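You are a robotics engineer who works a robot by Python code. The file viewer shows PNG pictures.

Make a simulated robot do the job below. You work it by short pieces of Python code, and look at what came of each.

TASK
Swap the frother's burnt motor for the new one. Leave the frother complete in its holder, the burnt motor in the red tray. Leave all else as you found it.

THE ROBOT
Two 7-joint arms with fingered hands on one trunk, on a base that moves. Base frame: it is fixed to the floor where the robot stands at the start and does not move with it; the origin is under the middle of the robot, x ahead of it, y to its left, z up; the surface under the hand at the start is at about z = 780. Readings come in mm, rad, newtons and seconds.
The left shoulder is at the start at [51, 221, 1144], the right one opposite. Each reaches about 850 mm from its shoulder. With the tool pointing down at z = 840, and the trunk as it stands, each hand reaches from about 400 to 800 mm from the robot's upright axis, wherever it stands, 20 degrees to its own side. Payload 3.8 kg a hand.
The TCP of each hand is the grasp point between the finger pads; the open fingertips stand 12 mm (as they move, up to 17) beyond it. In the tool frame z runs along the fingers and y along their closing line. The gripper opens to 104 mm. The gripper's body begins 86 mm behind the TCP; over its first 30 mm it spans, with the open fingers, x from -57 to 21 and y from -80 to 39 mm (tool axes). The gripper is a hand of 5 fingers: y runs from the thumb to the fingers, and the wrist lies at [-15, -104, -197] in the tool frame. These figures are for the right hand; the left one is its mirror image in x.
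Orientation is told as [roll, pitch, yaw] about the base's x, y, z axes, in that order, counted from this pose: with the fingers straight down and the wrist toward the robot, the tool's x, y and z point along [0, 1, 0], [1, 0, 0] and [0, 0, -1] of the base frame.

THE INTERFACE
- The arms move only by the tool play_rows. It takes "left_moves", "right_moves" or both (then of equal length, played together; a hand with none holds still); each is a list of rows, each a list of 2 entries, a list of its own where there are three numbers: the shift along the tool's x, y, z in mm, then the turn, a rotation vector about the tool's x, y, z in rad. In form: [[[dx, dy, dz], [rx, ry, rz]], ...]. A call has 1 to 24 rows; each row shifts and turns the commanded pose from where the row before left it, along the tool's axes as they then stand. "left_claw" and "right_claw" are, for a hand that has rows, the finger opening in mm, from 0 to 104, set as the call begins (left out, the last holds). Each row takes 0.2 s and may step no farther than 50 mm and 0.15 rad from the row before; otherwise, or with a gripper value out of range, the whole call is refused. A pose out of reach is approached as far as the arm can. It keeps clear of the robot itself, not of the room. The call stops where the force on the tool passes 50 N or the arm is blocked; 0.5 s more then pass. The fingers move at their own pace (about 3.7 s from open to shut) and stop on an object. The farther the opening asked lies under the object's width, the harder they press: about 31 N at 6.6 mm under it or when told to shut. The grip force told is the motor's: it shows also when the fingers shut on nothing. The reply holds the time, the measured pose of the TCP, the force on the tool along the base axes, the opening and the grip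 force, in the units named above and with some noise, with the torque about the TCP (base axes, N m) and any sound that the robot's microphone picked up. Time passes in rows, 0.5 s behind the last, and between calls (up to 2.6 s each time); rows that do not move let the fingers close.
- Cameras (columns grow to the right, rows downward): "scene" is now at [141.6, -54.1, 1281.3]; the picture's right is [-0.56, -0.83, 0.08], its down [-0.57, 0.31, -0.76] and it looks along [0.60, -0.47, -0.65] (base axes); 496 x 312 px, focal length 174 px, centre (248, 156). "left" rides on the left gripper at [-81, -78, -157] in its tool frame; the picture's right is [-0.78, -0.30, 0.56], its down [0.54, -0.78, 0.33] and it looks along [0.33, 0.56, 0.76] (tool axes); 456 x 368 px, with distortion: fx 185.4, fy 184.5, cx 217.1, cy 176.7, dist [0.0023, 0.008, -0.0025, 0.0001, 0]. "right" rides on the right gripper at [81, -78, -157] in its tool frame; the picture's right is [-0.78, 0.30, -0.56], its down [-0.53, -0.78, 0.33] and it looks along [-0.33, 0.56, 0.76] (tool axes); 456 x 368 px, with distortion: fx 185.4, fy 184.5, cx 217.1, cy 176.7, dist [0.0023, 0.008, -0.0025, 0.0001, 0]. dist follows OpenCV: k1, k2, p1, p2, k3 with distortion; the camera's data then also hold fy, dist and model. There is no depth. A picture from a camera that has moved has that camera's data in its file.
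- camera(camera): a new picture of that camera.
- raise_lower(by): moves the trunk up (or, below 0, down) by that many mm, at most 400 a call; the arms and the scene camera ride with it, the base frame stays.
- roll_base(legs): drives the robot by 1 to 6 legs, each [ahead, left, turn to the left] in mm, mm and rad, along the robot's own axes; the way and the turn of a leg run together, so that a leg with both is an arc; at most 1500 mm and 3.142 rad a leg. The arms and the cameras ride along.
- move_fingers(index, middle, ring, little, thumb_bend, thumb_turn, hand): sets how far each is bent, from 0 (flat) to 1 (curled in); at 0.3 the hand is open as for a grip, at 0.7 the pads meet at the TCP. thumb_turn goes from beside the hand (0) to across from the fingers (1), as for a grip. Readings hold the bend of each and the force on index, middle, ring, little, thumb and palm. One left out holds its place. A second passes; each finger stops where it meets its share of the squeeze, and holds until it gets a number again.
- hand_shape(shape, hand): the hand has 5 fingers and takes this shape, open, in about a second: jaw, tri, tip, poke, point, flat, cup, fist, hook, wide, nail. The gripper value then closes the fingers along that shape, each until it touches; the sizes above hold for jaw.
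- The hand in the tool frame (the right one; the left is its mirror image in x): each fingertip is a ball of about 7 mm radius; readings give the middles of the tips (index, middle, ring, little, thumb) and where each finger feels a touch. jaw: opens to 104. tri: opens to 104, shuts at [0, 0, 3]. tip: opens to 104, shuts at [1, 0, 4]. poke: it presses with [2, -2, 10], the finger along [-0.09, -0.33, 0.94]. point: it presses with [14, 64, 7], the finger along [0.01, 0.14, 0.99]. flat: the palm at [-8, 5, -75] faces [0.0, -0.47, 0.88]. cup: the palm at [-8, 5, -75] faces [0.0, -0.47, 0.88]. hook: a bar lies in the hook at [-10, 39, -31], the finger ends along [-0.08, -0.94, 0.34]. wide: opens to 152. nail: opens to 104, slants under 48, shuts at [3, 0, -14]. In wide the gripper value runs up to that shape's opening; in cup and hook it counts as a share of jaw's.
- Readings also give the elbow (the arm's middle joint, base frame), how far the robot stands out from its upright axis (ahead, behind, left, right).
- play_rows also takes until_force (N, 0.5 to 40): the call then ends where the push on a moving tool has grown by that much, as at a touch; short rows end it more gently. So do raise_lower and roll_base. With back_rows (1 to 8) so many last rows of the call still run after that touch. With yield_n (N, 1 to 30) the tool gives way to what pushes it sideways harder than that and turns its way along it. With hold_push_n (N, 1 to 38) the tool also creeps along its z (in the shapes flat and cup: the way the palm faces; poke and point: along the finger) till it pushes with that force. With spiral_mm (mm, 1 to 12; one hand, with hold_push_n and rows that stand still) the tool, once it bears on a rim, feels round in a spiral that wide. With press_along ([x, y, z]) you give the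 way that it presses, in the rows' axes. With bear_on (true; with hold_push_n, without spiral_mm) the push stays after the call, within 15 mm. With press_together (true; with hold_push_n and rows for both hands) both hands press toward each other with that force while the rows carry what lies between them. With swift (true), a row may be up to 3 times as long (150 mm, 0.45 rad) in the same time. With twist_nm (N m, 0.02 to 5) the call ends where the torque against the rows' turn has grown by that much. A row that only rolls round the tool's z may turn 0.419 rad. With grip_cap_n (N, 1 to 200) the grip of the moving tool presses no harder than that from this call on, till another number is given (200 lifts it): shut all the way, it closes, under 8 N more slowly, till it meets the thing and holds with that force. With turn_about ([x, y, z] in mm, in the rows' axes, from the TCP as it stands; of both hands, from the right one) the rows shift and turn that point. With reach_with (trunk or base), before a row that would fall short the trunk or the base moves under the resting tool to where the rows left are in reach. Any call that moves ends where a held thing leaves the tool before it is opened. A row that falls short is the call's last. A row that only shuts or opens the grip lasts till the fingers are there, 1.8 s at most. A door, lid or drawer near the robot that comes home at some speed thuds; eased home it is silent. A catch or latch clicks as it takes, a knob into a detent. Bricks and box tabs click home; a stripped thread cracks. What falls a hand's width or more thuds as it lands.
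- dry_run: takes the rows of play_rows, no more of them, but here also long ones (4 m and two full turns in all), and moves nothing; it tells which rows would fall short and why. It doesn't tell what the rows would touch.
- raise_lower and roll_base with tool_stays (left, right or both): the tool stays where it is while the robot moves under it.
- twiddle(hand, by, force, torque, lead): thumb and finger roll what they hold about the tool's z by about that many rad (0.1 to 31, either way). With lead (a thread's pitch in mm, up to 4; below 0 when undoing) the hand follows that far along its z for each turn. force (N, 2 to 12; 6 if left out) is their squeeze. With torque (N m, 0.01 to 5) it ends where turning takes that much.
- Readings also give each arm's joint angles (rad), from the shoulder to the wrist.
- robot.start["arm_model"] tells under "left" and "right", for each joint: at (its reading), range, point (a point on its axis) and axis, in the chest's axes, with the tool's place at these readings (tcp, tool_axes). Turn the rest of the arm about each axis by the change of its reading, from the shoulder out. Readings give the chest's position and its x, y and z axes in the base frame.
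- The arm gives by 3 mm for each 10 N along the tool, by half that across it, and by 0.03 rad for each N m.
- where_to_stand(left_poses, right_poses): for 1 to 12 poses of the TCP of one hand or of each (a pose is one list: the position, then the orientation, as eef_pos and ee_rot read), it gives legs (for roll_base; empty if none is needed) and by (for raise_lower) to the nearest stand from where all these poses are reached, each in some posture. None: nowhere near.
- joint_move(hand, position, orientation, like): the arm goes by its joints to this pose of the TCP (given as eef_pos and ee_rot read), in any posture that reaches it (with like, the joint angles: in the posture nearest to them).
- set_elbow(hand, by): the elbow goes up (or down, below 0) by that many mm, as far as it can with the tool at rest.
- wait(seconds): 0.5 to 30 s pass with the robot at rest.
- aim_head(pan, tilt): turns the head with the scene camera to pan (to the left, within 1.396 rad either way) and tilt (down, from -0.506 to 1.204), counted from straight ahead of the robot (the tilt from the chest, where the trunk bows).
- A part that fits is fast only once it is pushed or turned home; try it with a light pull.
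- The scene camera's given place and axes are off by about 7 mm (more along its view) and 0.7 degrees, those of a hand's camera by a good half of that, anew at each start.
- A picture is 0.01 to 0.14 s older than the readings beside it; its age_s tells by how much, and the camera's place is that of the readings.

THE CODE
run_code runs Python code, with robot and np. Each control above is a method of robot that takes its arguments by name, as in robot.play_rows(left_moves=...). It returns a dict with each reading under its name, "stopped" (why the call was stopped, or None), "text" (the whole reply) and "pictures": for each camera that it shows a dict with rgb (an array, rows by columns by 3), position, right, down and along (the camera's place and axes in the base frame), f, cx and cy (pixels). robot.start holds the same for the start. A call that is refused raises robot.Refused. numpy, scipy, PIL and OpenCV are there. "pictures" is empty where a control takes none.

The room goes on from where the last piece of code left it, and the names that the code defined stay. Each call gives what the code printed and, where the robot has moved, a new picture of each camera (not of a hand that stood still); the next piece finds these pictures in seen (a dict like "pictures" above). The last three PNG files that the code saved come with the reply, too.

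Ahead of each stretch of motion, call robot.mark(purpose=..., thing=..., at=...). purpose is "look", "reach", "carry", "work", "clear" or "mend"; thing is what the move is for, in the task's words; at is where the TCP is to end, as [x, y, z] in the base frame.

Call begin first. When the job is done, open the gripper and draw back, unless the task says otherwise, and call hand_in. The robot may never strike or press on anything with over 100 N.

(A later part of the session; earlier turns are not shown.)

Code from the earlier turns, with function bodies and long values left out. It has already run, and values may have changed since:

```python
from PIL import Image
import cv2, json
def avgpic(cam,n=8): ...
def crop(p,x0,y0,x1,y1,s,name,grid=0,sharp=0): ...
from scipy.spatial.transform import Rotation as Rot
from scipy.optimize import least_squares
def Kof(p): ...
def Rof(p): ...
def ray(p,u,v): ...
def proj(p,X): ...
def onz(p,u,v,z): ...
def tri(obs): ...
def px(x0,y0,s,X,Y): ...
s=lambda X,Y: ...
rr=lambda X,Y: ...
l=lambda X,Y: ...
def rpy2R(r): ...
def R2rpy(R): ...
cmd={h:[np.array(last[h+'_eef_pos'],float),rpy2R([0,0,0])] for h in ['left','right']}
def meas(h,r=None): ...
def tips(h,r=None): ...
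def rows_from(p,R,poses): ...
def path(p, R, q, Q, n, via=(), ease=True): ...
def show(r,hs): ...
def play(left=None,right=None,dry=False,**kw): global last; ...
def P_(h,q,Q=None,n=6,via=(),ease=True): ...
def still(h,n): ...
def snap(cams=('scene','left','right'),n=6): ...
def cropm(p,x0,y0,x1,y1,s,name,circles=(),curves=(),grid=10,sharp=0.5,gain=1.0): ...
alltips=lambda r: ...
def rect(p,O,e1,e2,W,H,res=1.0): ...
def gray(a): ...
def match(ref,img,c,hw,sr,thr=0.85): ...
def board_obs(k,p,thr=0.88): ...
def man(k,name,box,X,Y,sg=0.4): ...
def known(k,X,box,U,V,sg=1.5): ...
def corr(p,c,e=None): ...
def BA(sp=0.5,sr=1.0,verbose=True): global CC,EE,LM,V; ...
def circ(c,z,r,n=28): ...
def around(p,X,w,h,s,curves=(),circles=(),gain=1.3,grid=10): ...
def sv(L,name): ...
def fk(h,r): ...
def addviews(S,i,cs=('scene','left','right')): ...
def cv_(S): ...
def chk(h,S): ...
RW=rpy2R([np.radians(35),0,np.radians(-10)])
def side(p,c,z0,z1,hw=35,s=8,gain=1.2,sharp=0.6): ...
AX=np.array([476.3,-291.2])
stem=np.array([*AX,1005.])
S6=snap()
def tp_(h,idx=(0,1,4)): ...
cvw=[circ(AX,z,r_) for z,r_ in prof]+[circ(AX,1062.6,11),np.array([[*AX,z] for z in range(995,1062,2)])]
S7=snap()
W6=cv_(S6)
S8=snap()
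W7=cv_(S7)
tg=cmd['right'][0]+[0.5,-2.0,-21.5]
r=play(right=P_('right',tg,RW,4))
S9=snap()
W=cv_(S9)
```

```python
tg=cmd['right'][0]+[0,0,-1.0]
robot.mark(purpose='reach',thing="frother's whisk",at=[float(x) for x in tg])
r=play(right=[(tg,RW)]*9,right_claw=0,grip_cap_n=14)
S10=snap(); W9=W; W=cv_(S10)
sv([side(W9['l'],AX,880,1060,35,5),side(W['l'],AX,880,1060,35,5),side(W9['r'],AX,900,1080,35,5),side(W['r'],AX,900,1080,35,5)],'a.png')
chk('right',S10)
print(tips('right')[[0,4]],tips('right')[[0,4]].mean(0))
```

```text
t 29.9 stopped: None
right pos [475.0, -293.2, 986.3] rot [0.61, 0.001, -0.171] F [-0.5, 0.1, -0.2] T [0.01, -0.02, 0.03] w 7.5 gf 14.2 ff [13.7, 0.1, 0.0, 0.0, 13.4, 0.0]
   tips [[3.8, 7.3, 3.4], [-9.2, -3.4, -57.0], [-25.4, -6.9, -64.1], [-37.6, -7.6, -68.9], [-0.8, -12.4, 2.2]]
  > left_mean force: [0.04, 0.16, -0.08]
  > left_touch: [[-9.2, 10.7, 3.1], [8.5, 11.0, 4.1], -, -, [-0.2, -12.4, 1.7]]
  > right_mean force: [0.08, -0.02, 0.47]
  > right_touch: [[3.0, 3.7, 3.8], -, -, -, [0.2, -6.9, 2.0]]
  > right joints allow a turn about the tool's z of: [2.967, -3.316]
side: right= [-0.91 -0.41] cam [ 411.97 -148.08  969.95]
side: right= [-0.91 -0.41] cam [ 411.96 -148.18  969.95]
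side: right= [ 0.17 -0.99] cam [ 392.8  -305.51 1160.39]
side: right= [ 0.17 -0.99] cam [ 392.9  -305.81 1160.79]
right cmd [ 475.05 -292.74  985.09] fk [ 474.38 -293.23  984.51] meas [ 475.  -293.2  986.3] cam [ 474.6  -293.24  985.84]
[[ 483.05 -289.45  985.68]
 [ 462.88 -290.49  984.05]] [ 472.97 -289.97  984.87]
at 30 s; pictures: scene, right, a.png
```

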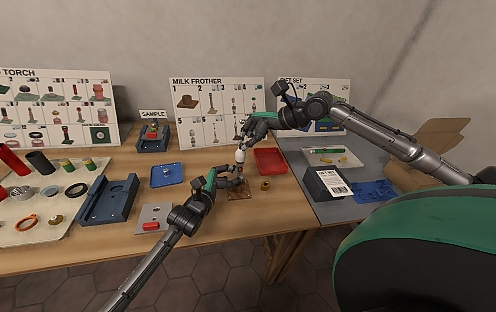

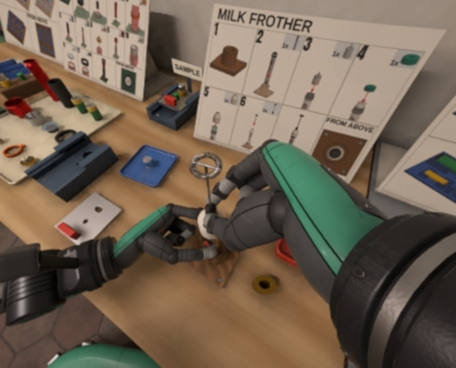

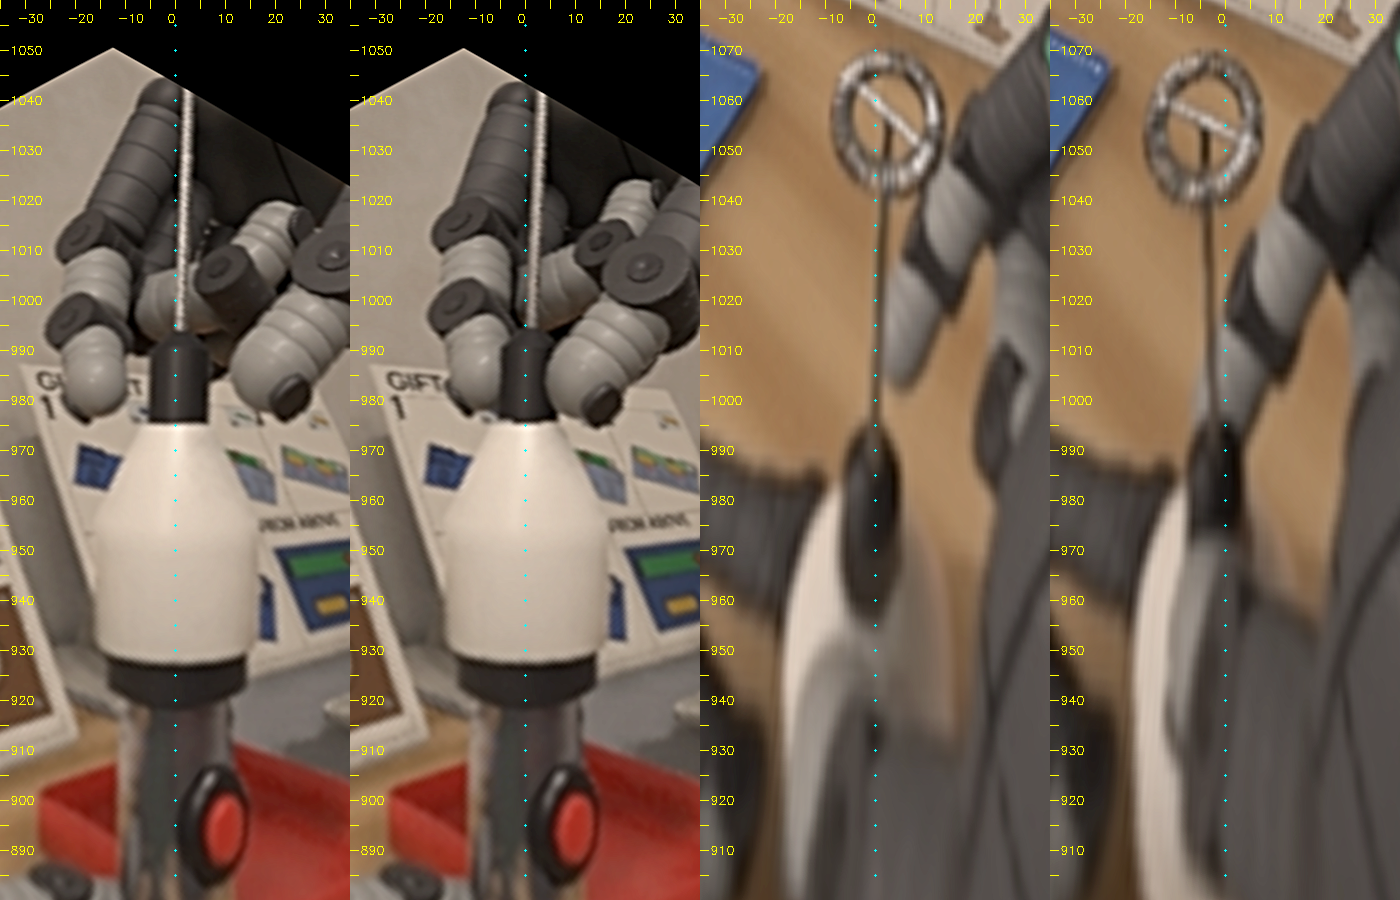

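```python
WH=[cmd['right'][0].copy(),meas('right')[0].copy()]
tg=WH[0]+[0,0,26]
robot.mark(purpose='work',thing="frother's whisk",at=[float(x) for x in tg])
r=play(right=P_('right',tg,None,7),until_force=10,grip_cap_n=10)
S11=snap(); W10=W; W=cv_(S11)
sv([side(W10['l'],AX,900,1060,35,5),side(W['l'],AX,900,1060,35,5),side(W10['r'],AX,930,1090,35,5),side(W['r'],AX,956,1116,35,5)],'a.png')
chk('right',S11)
print(tips('right')[[0,4]],tips('right')[[0,4]].mean(0))
```

```text
t 31.6 stopped: None
right pos [475.5, -292.6, 1010.7] rot [0.608, -0.002, -0.171] F [-0.5, 0.1, -0.7] T [-0.01, -0.04, -0.01] w 8.5 gf 10.0 ff [8.4, 0.0, 0.0, 0.0, 8.3, 0.1]
   tips [[1.1, 8.8, 3.9], [-8.1, -1.7, -58.7], [-24.3, -4.4, -65.7], [-36.8, -4.8, -70.5], [5.9, -11.8, 2.1]]
  > left_touch: [[-8.9, 9.9, 2.8], [8.3, 10.9, 4.6], -, -, [-1.1, -11.4, 1.9]]
  > right_touch: [[2.2, 5.4, 3.4], -, -, -, [3.7, -6.8, 1.4]]
  > right joints allow a turn about the tool's z of: [2.967, -3.316]
  > heard: pop
side: right= [-0.91 -0.41] cam [ 411.96 -148.18  969.95]
side: right= [-0.91 -0.41] cam [ 411.97 -148.08  969.95]
side: right= [ 0.17 -0.99] cam [ 392.9  -305.81 1160.79]
side: right= [ 0.17 -0.99] cam [ 394.   -305.51 1186.09]
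right cmd [ 475.05 -292.74 1011.09] fk [ 474.88 -292.81 1010.87] meas [ 475.5 -292.6 1010.7] cam [ 476.16 -293.37 1011.32]
[[ 484.71 -291.01 1008.14]
 [ 464.9  -284.64 1012.32]] [ 474.8  -287.83 1010.23]
at 32 s; pictures: scene, right, a.png
```

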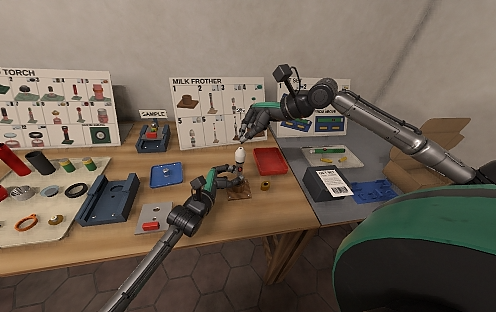

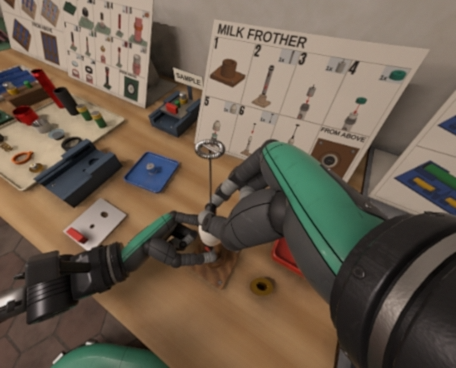

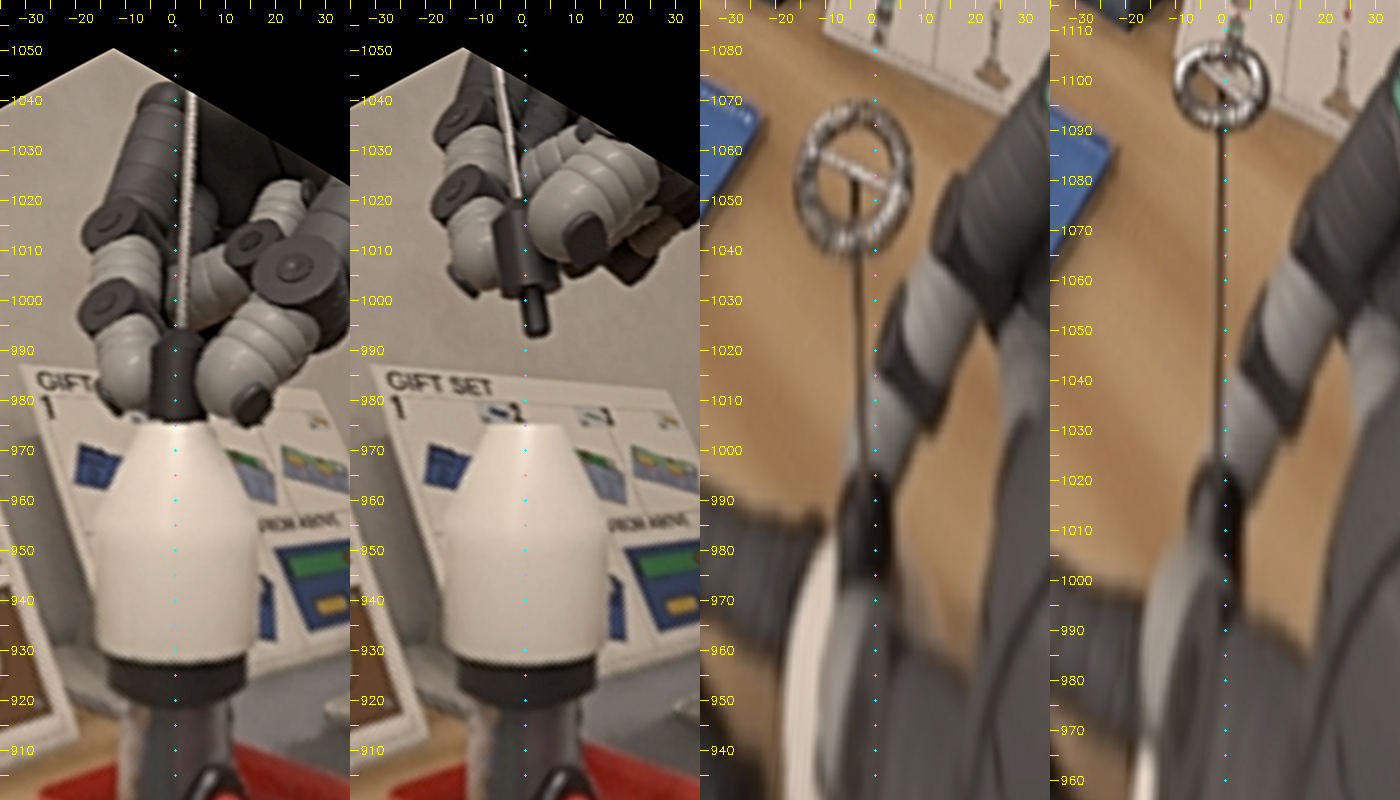

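```python
sv([around(W['l'],[*AX,1018],90,90,8),around(W['r'],[*AX,1055],90,90,8)],'a.png')
sv([around(W['s'],[*AX,1045],50,50,14),around(W['r'],LM['stand'],35,35,20,gain=2.0),around(W['l'],LM['stand'],35,35,20,gain=2.0)],'b.png')
```

```text
box (350, 31, 8)
box (166, 140, 8)
box (217, 101, 14)
box (242, 268, 20)
box (229, 238, 20)
at 32 s; pictures: a.png
```

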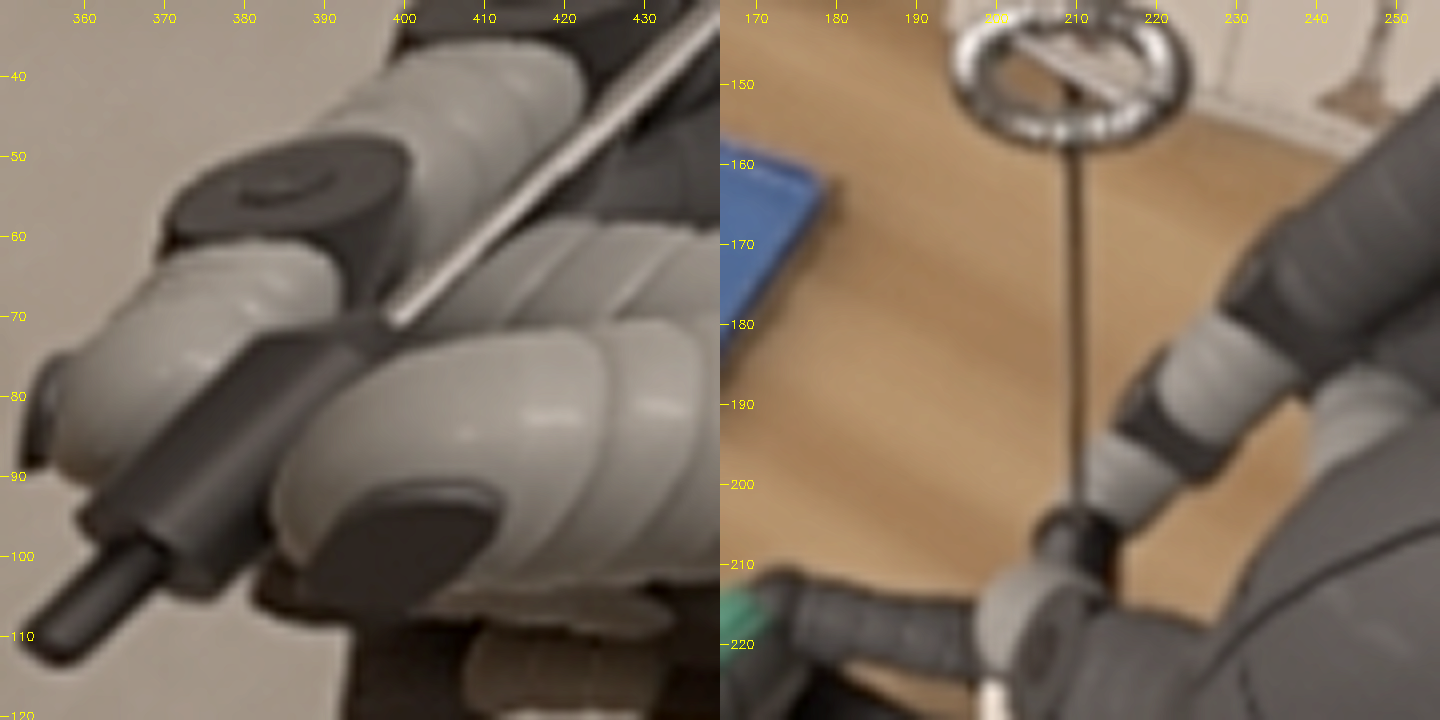

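```python
def fitline(pts,lines,x0):
    # pts: (cam,(u,v),s) point at s along axis from the hub bottom; lines: (cam,(u,v)) on the axis
    def un(x):
        d=np.array([x[3],x[4],1.]); return x[:3],d/np.linalg.norm(d)
    def res(x):
        o,d=un(x); out=[]
        for p,uv,s_ in pts: out+=list(proj(p,o+d*s_)-uv)
        for p,uv in lines:
            c,r_=ray(p,*uv); n=np.cross(d,o-c); n/=np.linalg.norm(n); out.append(185*(n@r_))
        return np.array(out)
    so=least_squares(res,np.r_[x0,0,0]); print('res',res(so.x)); return un(so.x)
bl_=(350,31,8);br_=(166,140,8)
o,d=fitline([(W['l'],px(*bl_,393,321),17.5),(W['l'],px(*bl_,146,553),0),(W['r'],px(*br_,1071-720,70),87.2)],
 [(W['l'],px(*bl_,50,642)),(W['l'],px(*bl_,700,17)),(W['r'],px(*br_,1078-720,490)),(W['r'],px(*br_,1074-720,200))],[475,-289,1002])
print(o,d,np.degrees(np.arccos(d[2])))
for s_ in [-8,-9,-10]: print(s_,(proj(W['l'],o+d*s_)-[350,31]+0.5)*8)
sv([around(W['r'],LM['stand'],35,35,18,gain=2.0),around(W['l'],LM['stand'],35,35,18,gain=2.0)],'a.png')
sv([side(W['l'],LM['stand'],760,830,30,10,gain=1.8),side(V['l5'],LM['stand'],760,830,30,10,gain=1.8)],'c.png')
```

```text
res [-1.04  0.83  0.91 -1.11 -0.03 -0.26 -0.05  0.96 -0.22 -0.19]
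[ 474.49 -289.38 1002.25] [0.14 0.01 0.99] 8.351269628322356
-8 [ 59.13 632.62]
-9 [ 47.8  643.29]
-10 [ 36.56 653.87]
box (242, 268, 18)
box (229, 238, 18)
side: right= [-0.99 -0.1 ] cam [ 411.97 -148.08  969.95]
side: right= [-1.   -0.07] cam [416.28 -92.76 983.42]
at 32 s; pictures: a.png, c.png
```

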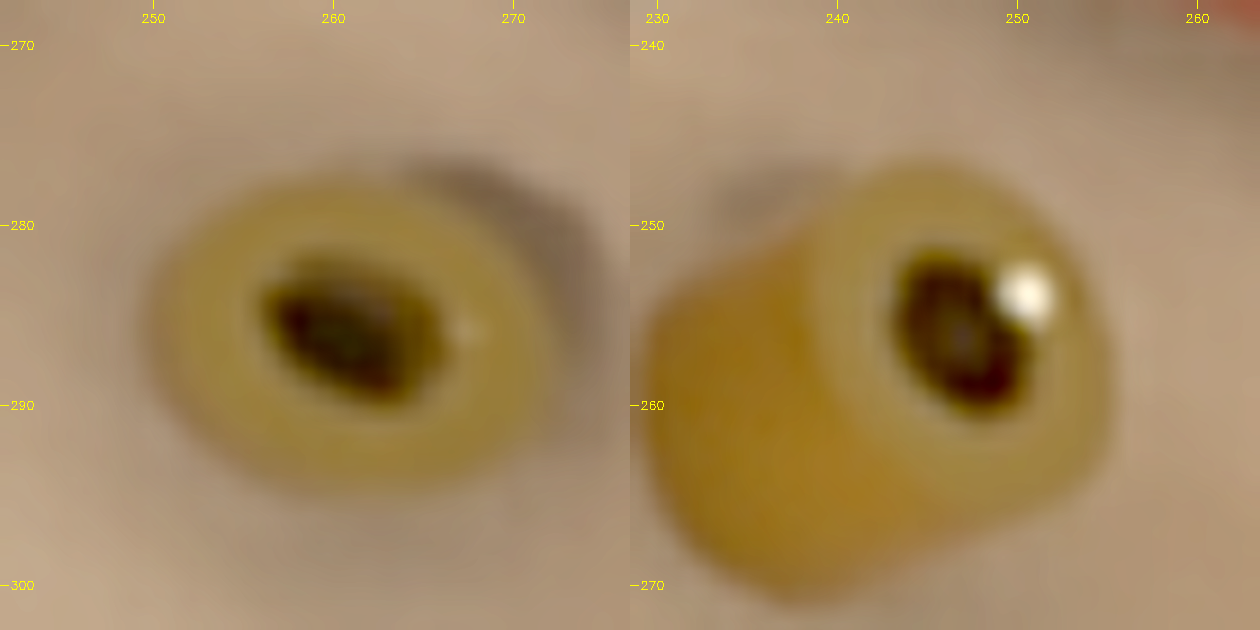

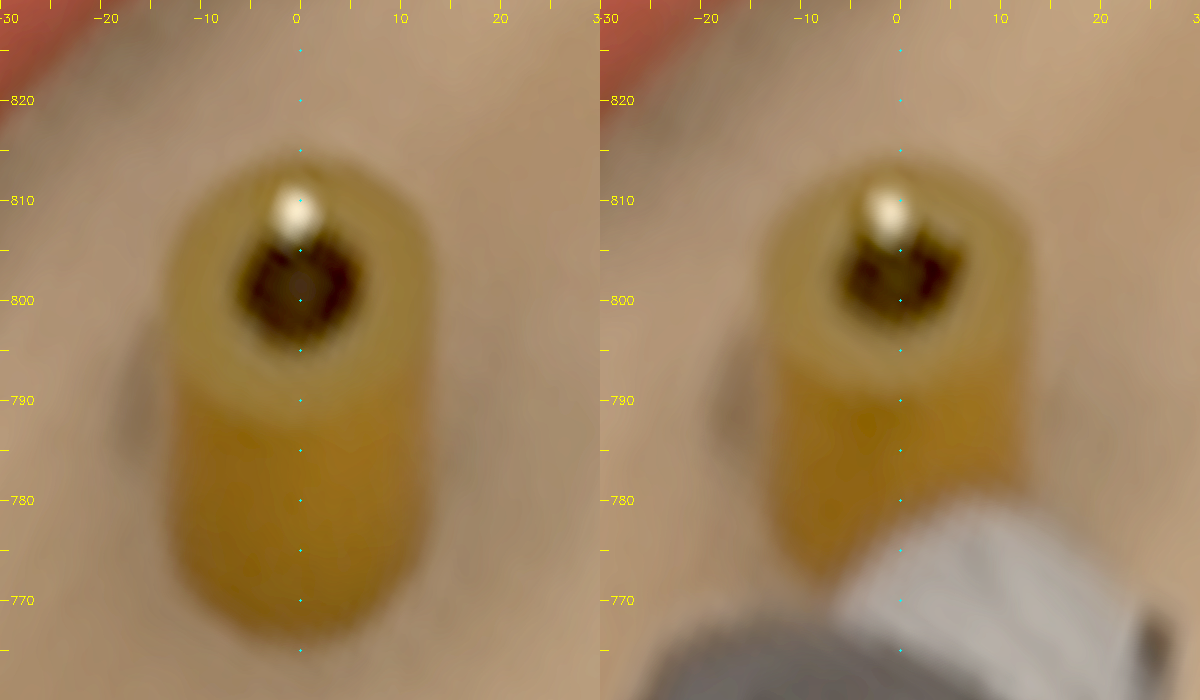

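```python
ST=LM['stand'].copy()
p,R=meas('right'); o_t=R.T@(o-p); d_t=R.T@d; print(o_t,d_t)
def upright(R,d_t,to=(0,0,1)):
    d=R@d_t; to=np.array(to,float)/np.linalg.norm(to); a=np.cross(d,to); s_=np.linalg.norm(a)
    return Rot.from_rotvec(a/s_*np.arcsin(s_)).as_matrix()@R if s_>1e-9 else R
RS=Rot.from_euler('z',-8,degrees=True).as_matrix()@upright(RW,d_t)
tg=ST+[0,0,20]-RS@o_t
robot.mark(purpose='carry',thing="frother's whisk",at=[float(x) for x in tg-[0,0,20]])
r=play(right=P_('right',tg,RS,12,via=[[tg[0],tg[1]-5,1020]]))
S12=snap(); W=cv_(S12)
def whisk_curves(o,d):
    e=np.cross(d,[1,0,0]); e/=np.linalg.norm(e); f=np.cross(d,e); t=np.linspace(0,2*np.pi,24,endpoint=False)
    C=lambda s_,r_:o+d*s_+r_*(np.outer(np.cos(t),e)+np.outer(np.sin(t),f))
    return [C(-9.5,2.5),C(0,5.7),C(13.5,5.7),C(87.2,11),np.array([o+d*s_ for s_ in range(18,87,3)])]
p,R=meas('right'); wc=whisk_curves(p+R@o_t,R@d_t)+[circ(ST,802.3,6.3)]
print(p+R@o_t,R@d_t)
sv([around(W['l'],ST+[0,0,55],100,100,7,wc),around(W['r'],ST+[0,0,70],100,100,7,wc)],'a.png')
sv([side(W['l'],ST,770,930,35,6),side(W['r'],ST,770,930,35,6),side(W['s'],ST,770,930,35,6)],'b.png')
chk('right',S12)
```

```text
[-2.36 -1.56  8.64] [ 0.6   0.14 -0.79]
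t 34.4 stopped: None
right pos [436.1, -386.2, 830.4] rot [0.643, -0.139, -0.319] F [0.3, -0.6, -0.2] T [0.01, 0.0, -0.01] w 7.5 gf 9.5 ff [9.3, 0.1, 0.0, 0.0, 9.3, 0.0]
   tips [[2.5, 9.9, 3.6], [-8.1, -1.7, -58.7], [-24.3, -4.4, -65.7], [-36.8, -4.8, -70.5], [0.4, -13.7, 1.8]]
  > left_touch: [[-9.4, 10.5, 2.9], [7.2, 11.0, 4.6], -, -, [-1.2, -12.5, 1.6]]
  > right_touch: [[0.9, 4.2, 4.6], -, -, -, [1.2, -7.8, 1.9]]
  > right joints allow a turn about the tool's z of: [2.618, -3.142]
[ 436.77 -382.95  821.93] [0. 0. 1.]
box (228, 189, 7)
box (162, 131, 7)
side: right= [-0.99 -0.1 ] cam [ 411.97 -148.18  969.95]
side: right= [ 0. -1.] cam [ 327.78 -383.44  991.92]
side: right= [-0.74 -0.67] cam [ 143.07  -59.53 1280.97]
right cmd [ 434.98 -386.17  830.77] fk [ 435.45 -385.45  830.67] meas [ 436.1 -386.2  830.4] cam [ 434.56 -384.96  830.57]
at 34 s; pictures: scene, right, a.png, b.png
```

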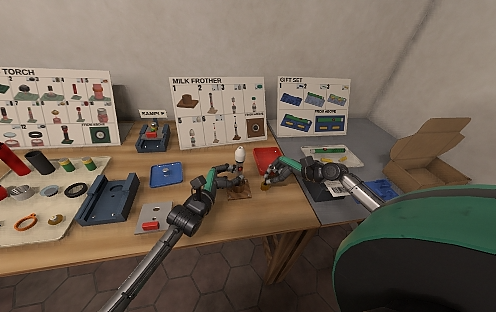

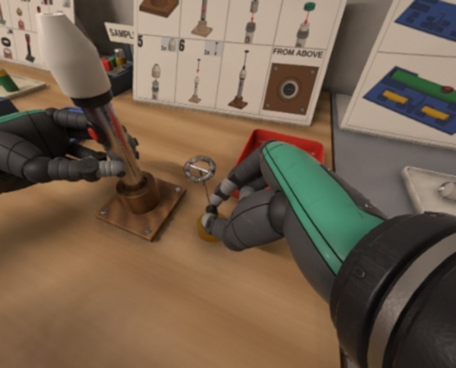

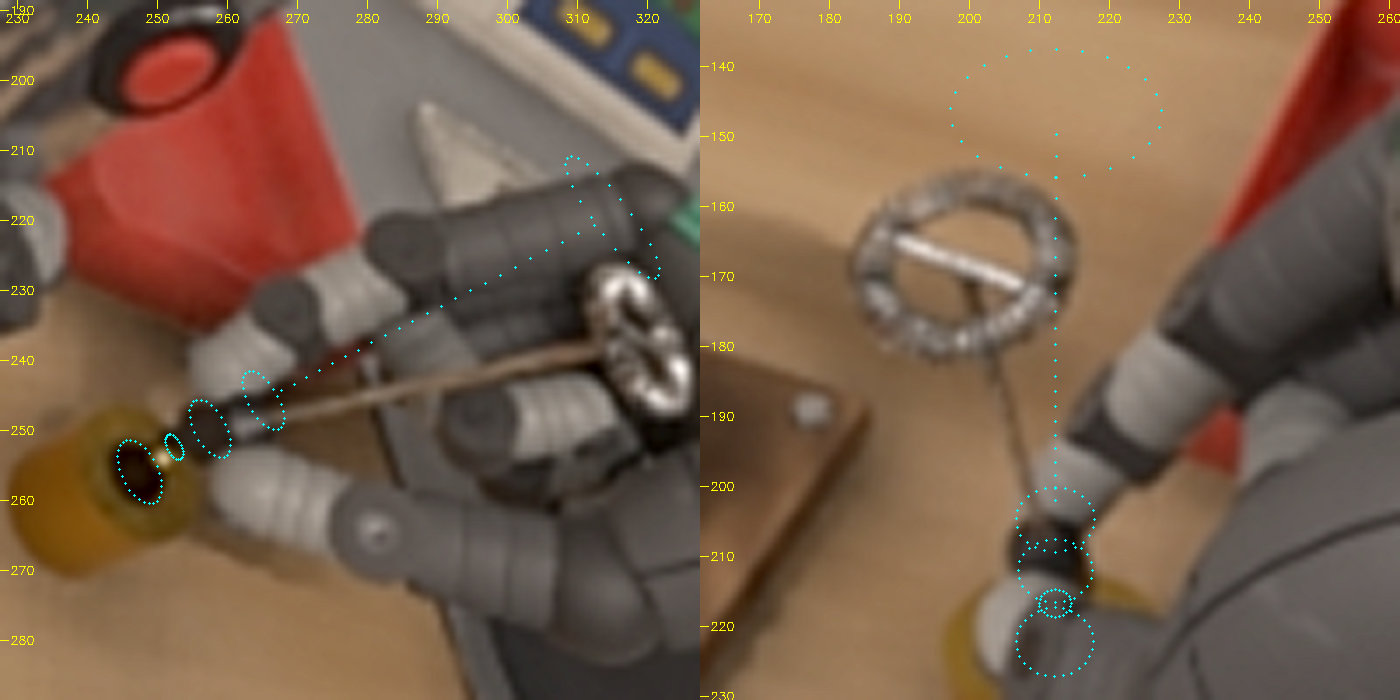

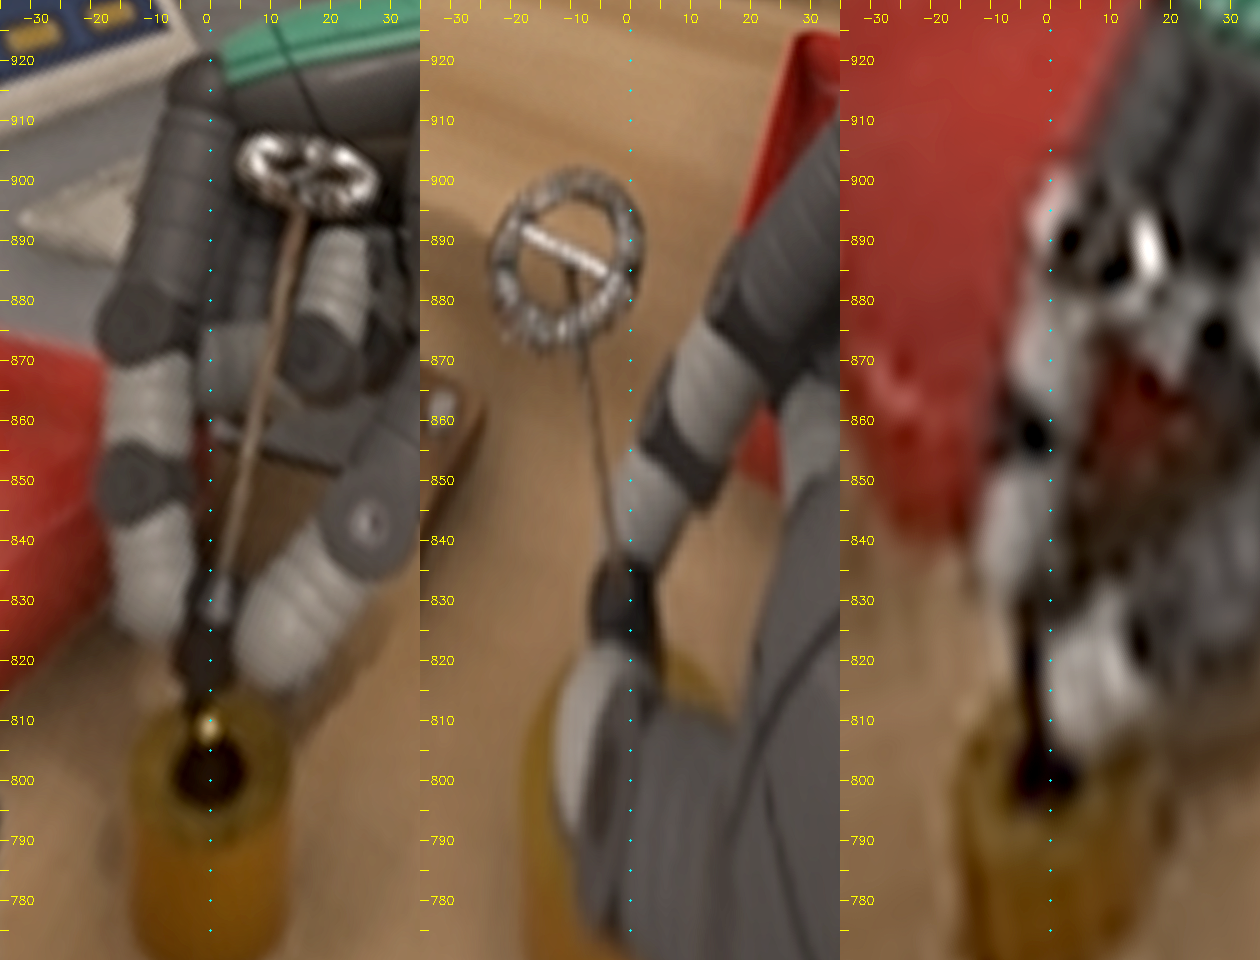

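```python
S13=snap(); W12=W; W=cv_(S13)
print(robot.camera(camera='right')['taken'])
bl_=(228,189,7);br_=(162,131,7)
o,d=fitline([(W12['l'],px(*bl_,639,340),87.2),(W12['r'],px(*br_,965-700,264),87.2)],
 [(W12['l'],px(*bl_,290,416)),(W12['l'],px(*bl_,212,433)),(W12['r'],px(*br_,1040-700,510))],[435,-383,822])
print(o,d,np.degrees(np.arccos(d[2])))
wc=whisk_curves(o,d)+[circ(ST,802.3,6.3),circ(ST,802.3,13.5)]
sv([around(W['l'],ST+[0,0,55],100,100,7,wc),around(W['r'],ST+[0,0,55],100,100,7,wc)],'a.png')
print(tips('right')[[0,4]])
```

```text
res [-0.02  0.06  0.01 -0.04  0.   -0.   -0.  ]
[ 436.4  -383.95  819.26] [-0.2   0.11  0.97] 13.229662683611624
box (228, 189, 7)
box (162, 142, 7)
[[ 446.9  -385.39  830.4 ]
 [ 423.81 -380.67  827.31]]
at 34 s; pictures: a.png
```

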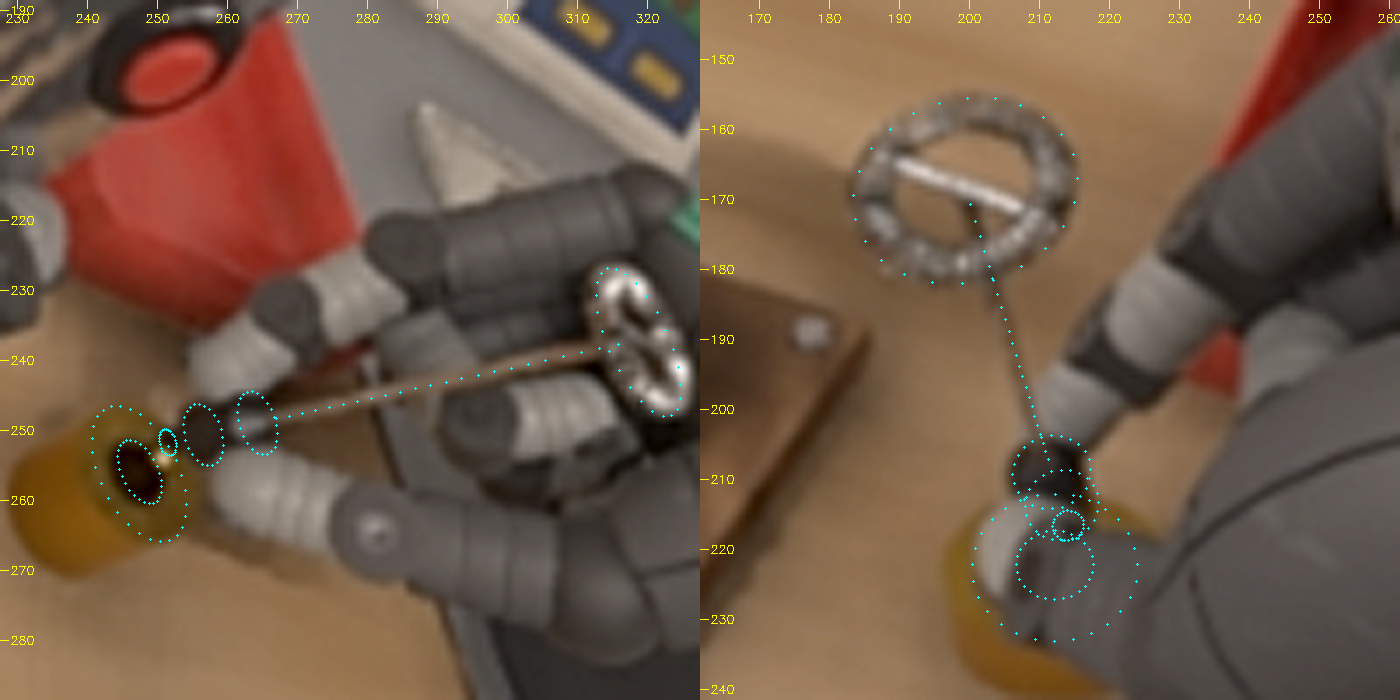

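```python
def top(p,c,z,hw=25,s=7,gain=1.6):
    a=rect(p,np.array([c[0]+hw,c[1]+hw,z]),np.array([0,-1.,0]),np.array([-1.,0,0]),2*hw,2*hw,1/s)
    a=np.ascontiguousarray((255*(a/255.)**(1/gain)).astype(np.uint8))
    for x in range(-int(hw//5)*5,int(hw)+1,5):
        for y in range(-int(hw//5)*5,int(hw)+1,5):
            if x==0 or y==0: cv2.circle(a,(int((x+hw)*s),int((y+hw)*s)),1,(0,255,255),-1)
    return a
W11=cv_(S11)
L=[top(p,ST,802.3) for p in [V['r0'],V['r1'],V['r5'],W11['r'],V['l1'],V['l2'],V['l5'],W11['l']]]
Image.fromarray(np.vstack([np.hstack(L[:4]),np.hstack(L[4:])])).save('a.png')
sv([side(W['r'],AX,780,990,45,5),side(W['l'],AX,780,990,45,5)],'b.png')
```

```text
side: right= [ 0.53 -0.85] cam [ 327.78 -383.44  991.92]
side: right= [-0.91 -0.41] cam [ 411.97 -148.18  969.95]
at 34 s; pictures: a.png, b.png
```

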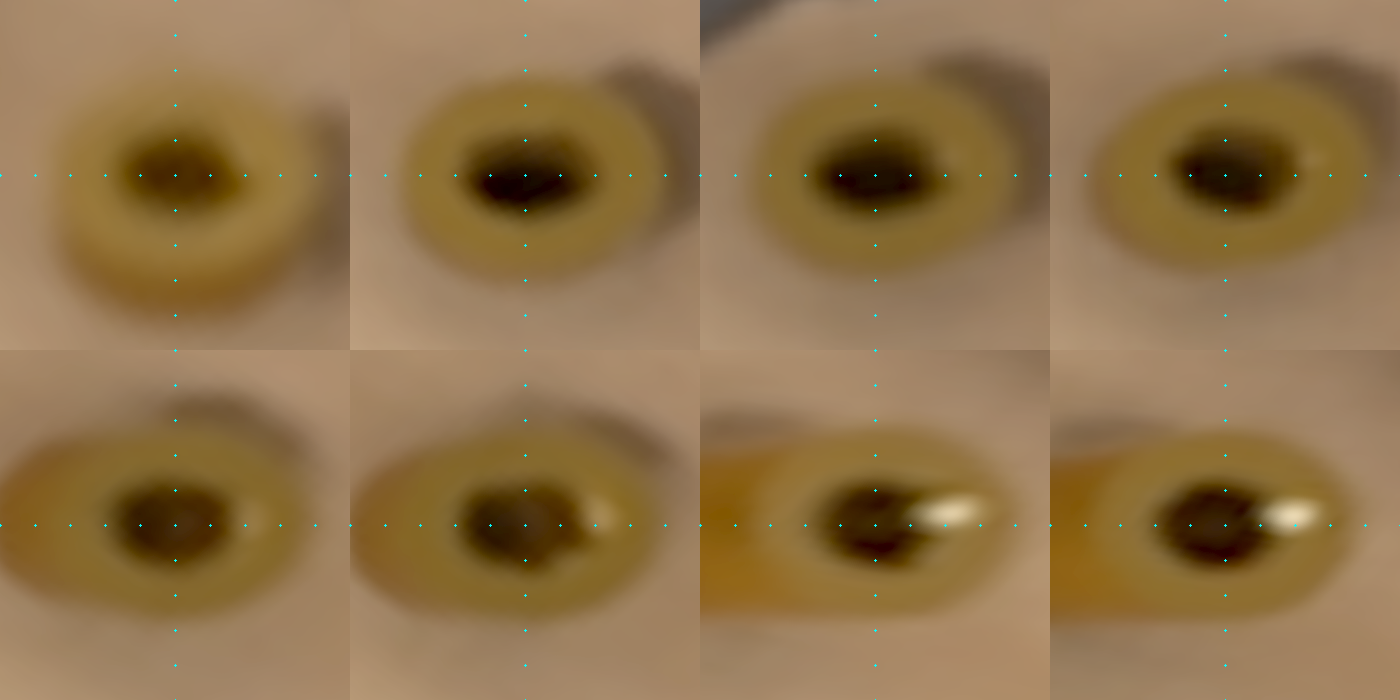

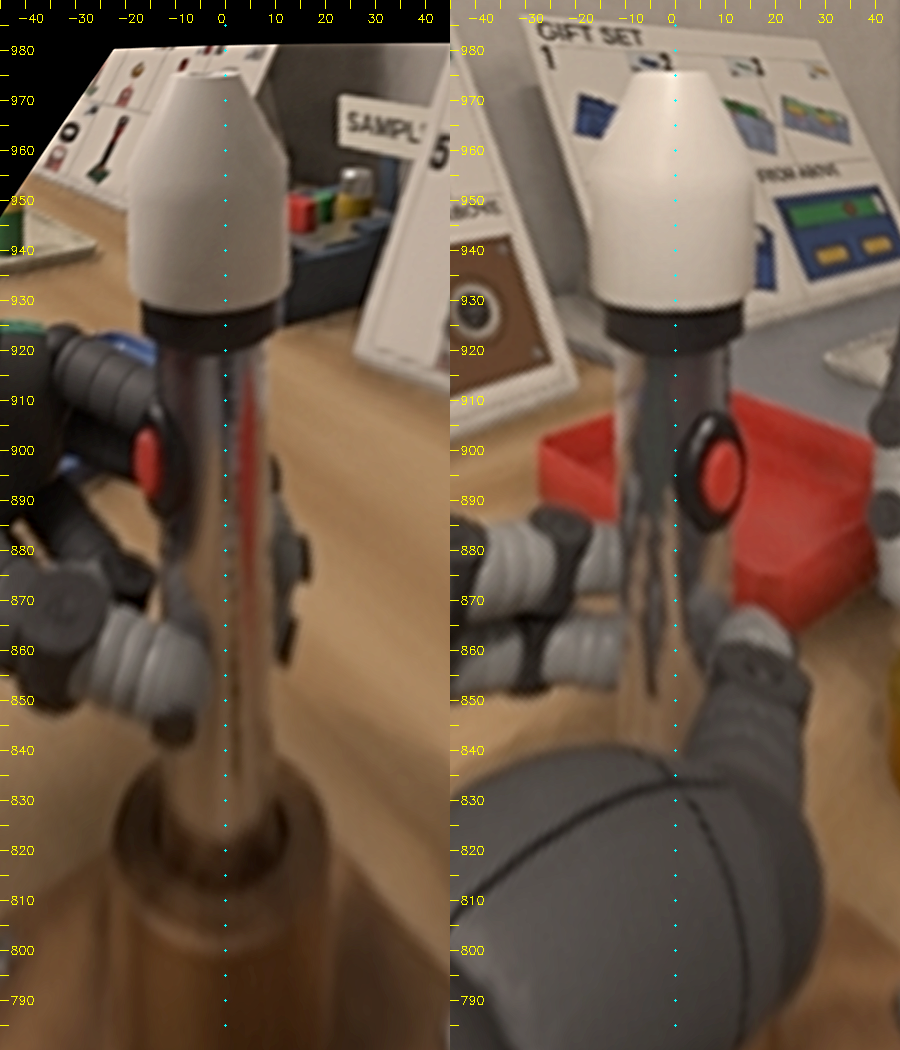

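```python
p,R=meas('right'); o_t=R.T@(o-p); d_t=R.T@d; bias=p-cmd['right'][0]
RS2=upright(cmd['right'][1],d_t)
t1=np.array([435.7,-383.1,810])-RS2@o_t-bias; t2=t1-[0,0,11]
robot.mark(purpose='carry',thing="frother's whisk",at=[float(x) for x in t2])
r=play(right=P_('right',t1,RS2,4)+path(t1,RS2,t2,RS2,5,ease=False),until_force=2.0)
S14=snap(); W=cv_(S14)
p,R=meas('right'); print(p+R@o_t,R@d_t)
sv([side(W['l'],ST,770,910,35,6),side(W['r'],ST,770,910,35,6),side(W['s'],ST,770,910,35,6)],'b.png')
chk('right',S14); print(tips('right')[[0,4]])
```

```text
t 36.8 stopped: stopped in row 9 (right hand): the force on the tool changed by as much as was asked; the commanded pose now lies on the row's line, as far along as the tool got
right pos [437.0, -386.2, 814.2] rot [0.69, 0.088, -0.322] F [-0.2, -0.1, 0.3] T [0.0, -0.01, -0.03] w 7.9 gf 9.8 ff [9.8, 0.0, 0.0, 0.0, 9.8, 0.0]
   tips [[2.2, 8.0, 4.6], [-8.1, -1.7, -58.7], [-24.3, -4.4, -65.7], [-36.8, -4.8, -70.5], [0.4, -13.1, 2.7]]
  > left_touch: [[-10.6, 10.3, 3.4], [7.1, 10.6, 3.5], -, -, [-1.9, -11.5, 1.4]]
  > right_touch: [[2.0, 3.4, 3.7], -, -, -, [1.3, -8.6, 2.8]]
  > right joints allow a turn about the tool's z of: [2.793, -2.967]
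  > stopped in row 9 (right hand): the force on the tool changed by as much as was asked; the commanded pose now lies on the row's line, as far along as the tool got
[ 435.11 -382.68  803.56] [-0. -0.  1.]
side: right= [-0.99 -0.1 ] cam [ 411.97 -148.18  969.85]
side: right= [ 0.29 -0.96] cam [ 363.99 -404.79  993.22]
side: right= [-0.74 -0.67] cam [ 143.07  -59.53 1280.97]
right cmd [ 437.  -386.2  814.2] fk [ 437.03 -385.51  814.47] meas [ 437.  -386.2  814.2] cam [ 436.57 -386.65  814.77]
[[ 445.84 -384.28  811.36]
 [ 425.11 -380.1   813.53]]
at 37 s; pictures: scene, right, b.png
```

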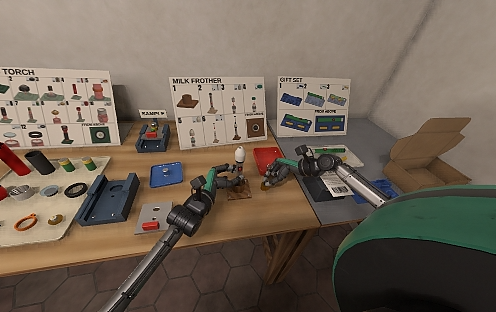

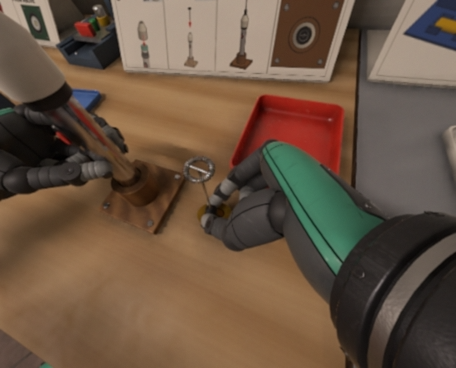

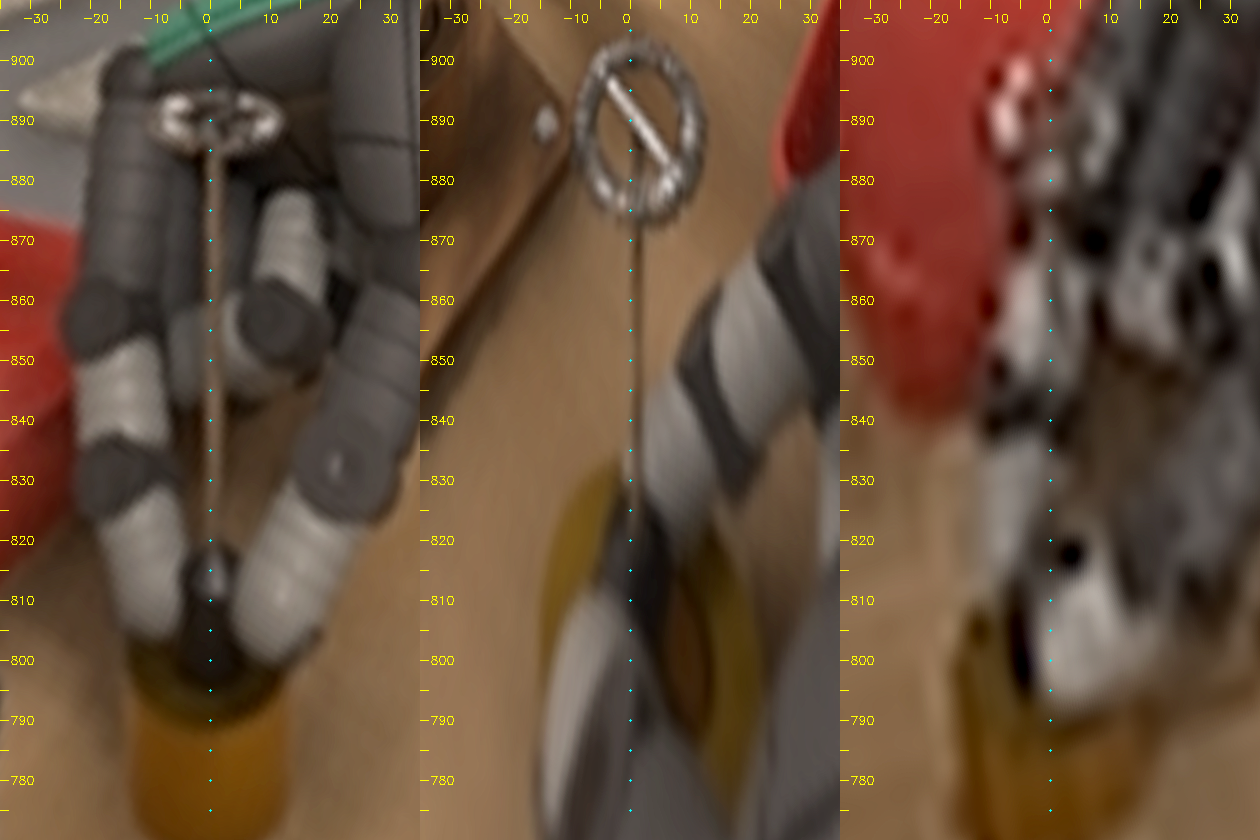

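```python
S14=snap(n=12); W=cv_(S14)
L=[top(p,ST,802.3,30,7) for p in [W12['l'],W['l'],W['r']]]
L2=[top(p,ST,780,30,7) for p in [W12['l'],W['l'],W12['r']]]
Image.fromarray(np.vstack([np.hstack(L),np.hstack(L2)])).save('a.png')
sv([around(W['l'],ST,50,50,14,gain=1.8),around(W['r'],ST,50,50,14,gain=1.8)],'b.png')
sv([side(W12['l'],ST,755,835,30,10,gain=1.8),side(W['l'],ST,755,835,30,10,gain=1.8)],'c.png')
```

```text
box (222, 230, 14)
box (186, 189, 14)
side: right= [-0.99 -0.1 ] cam [ 411.97 -148.18  969.95]
side: right= [-0.99 -0.1 ] cam [ 411.97 -148.18  969.85]
at 37 s; pictures: a.png, b.png, c.png
```

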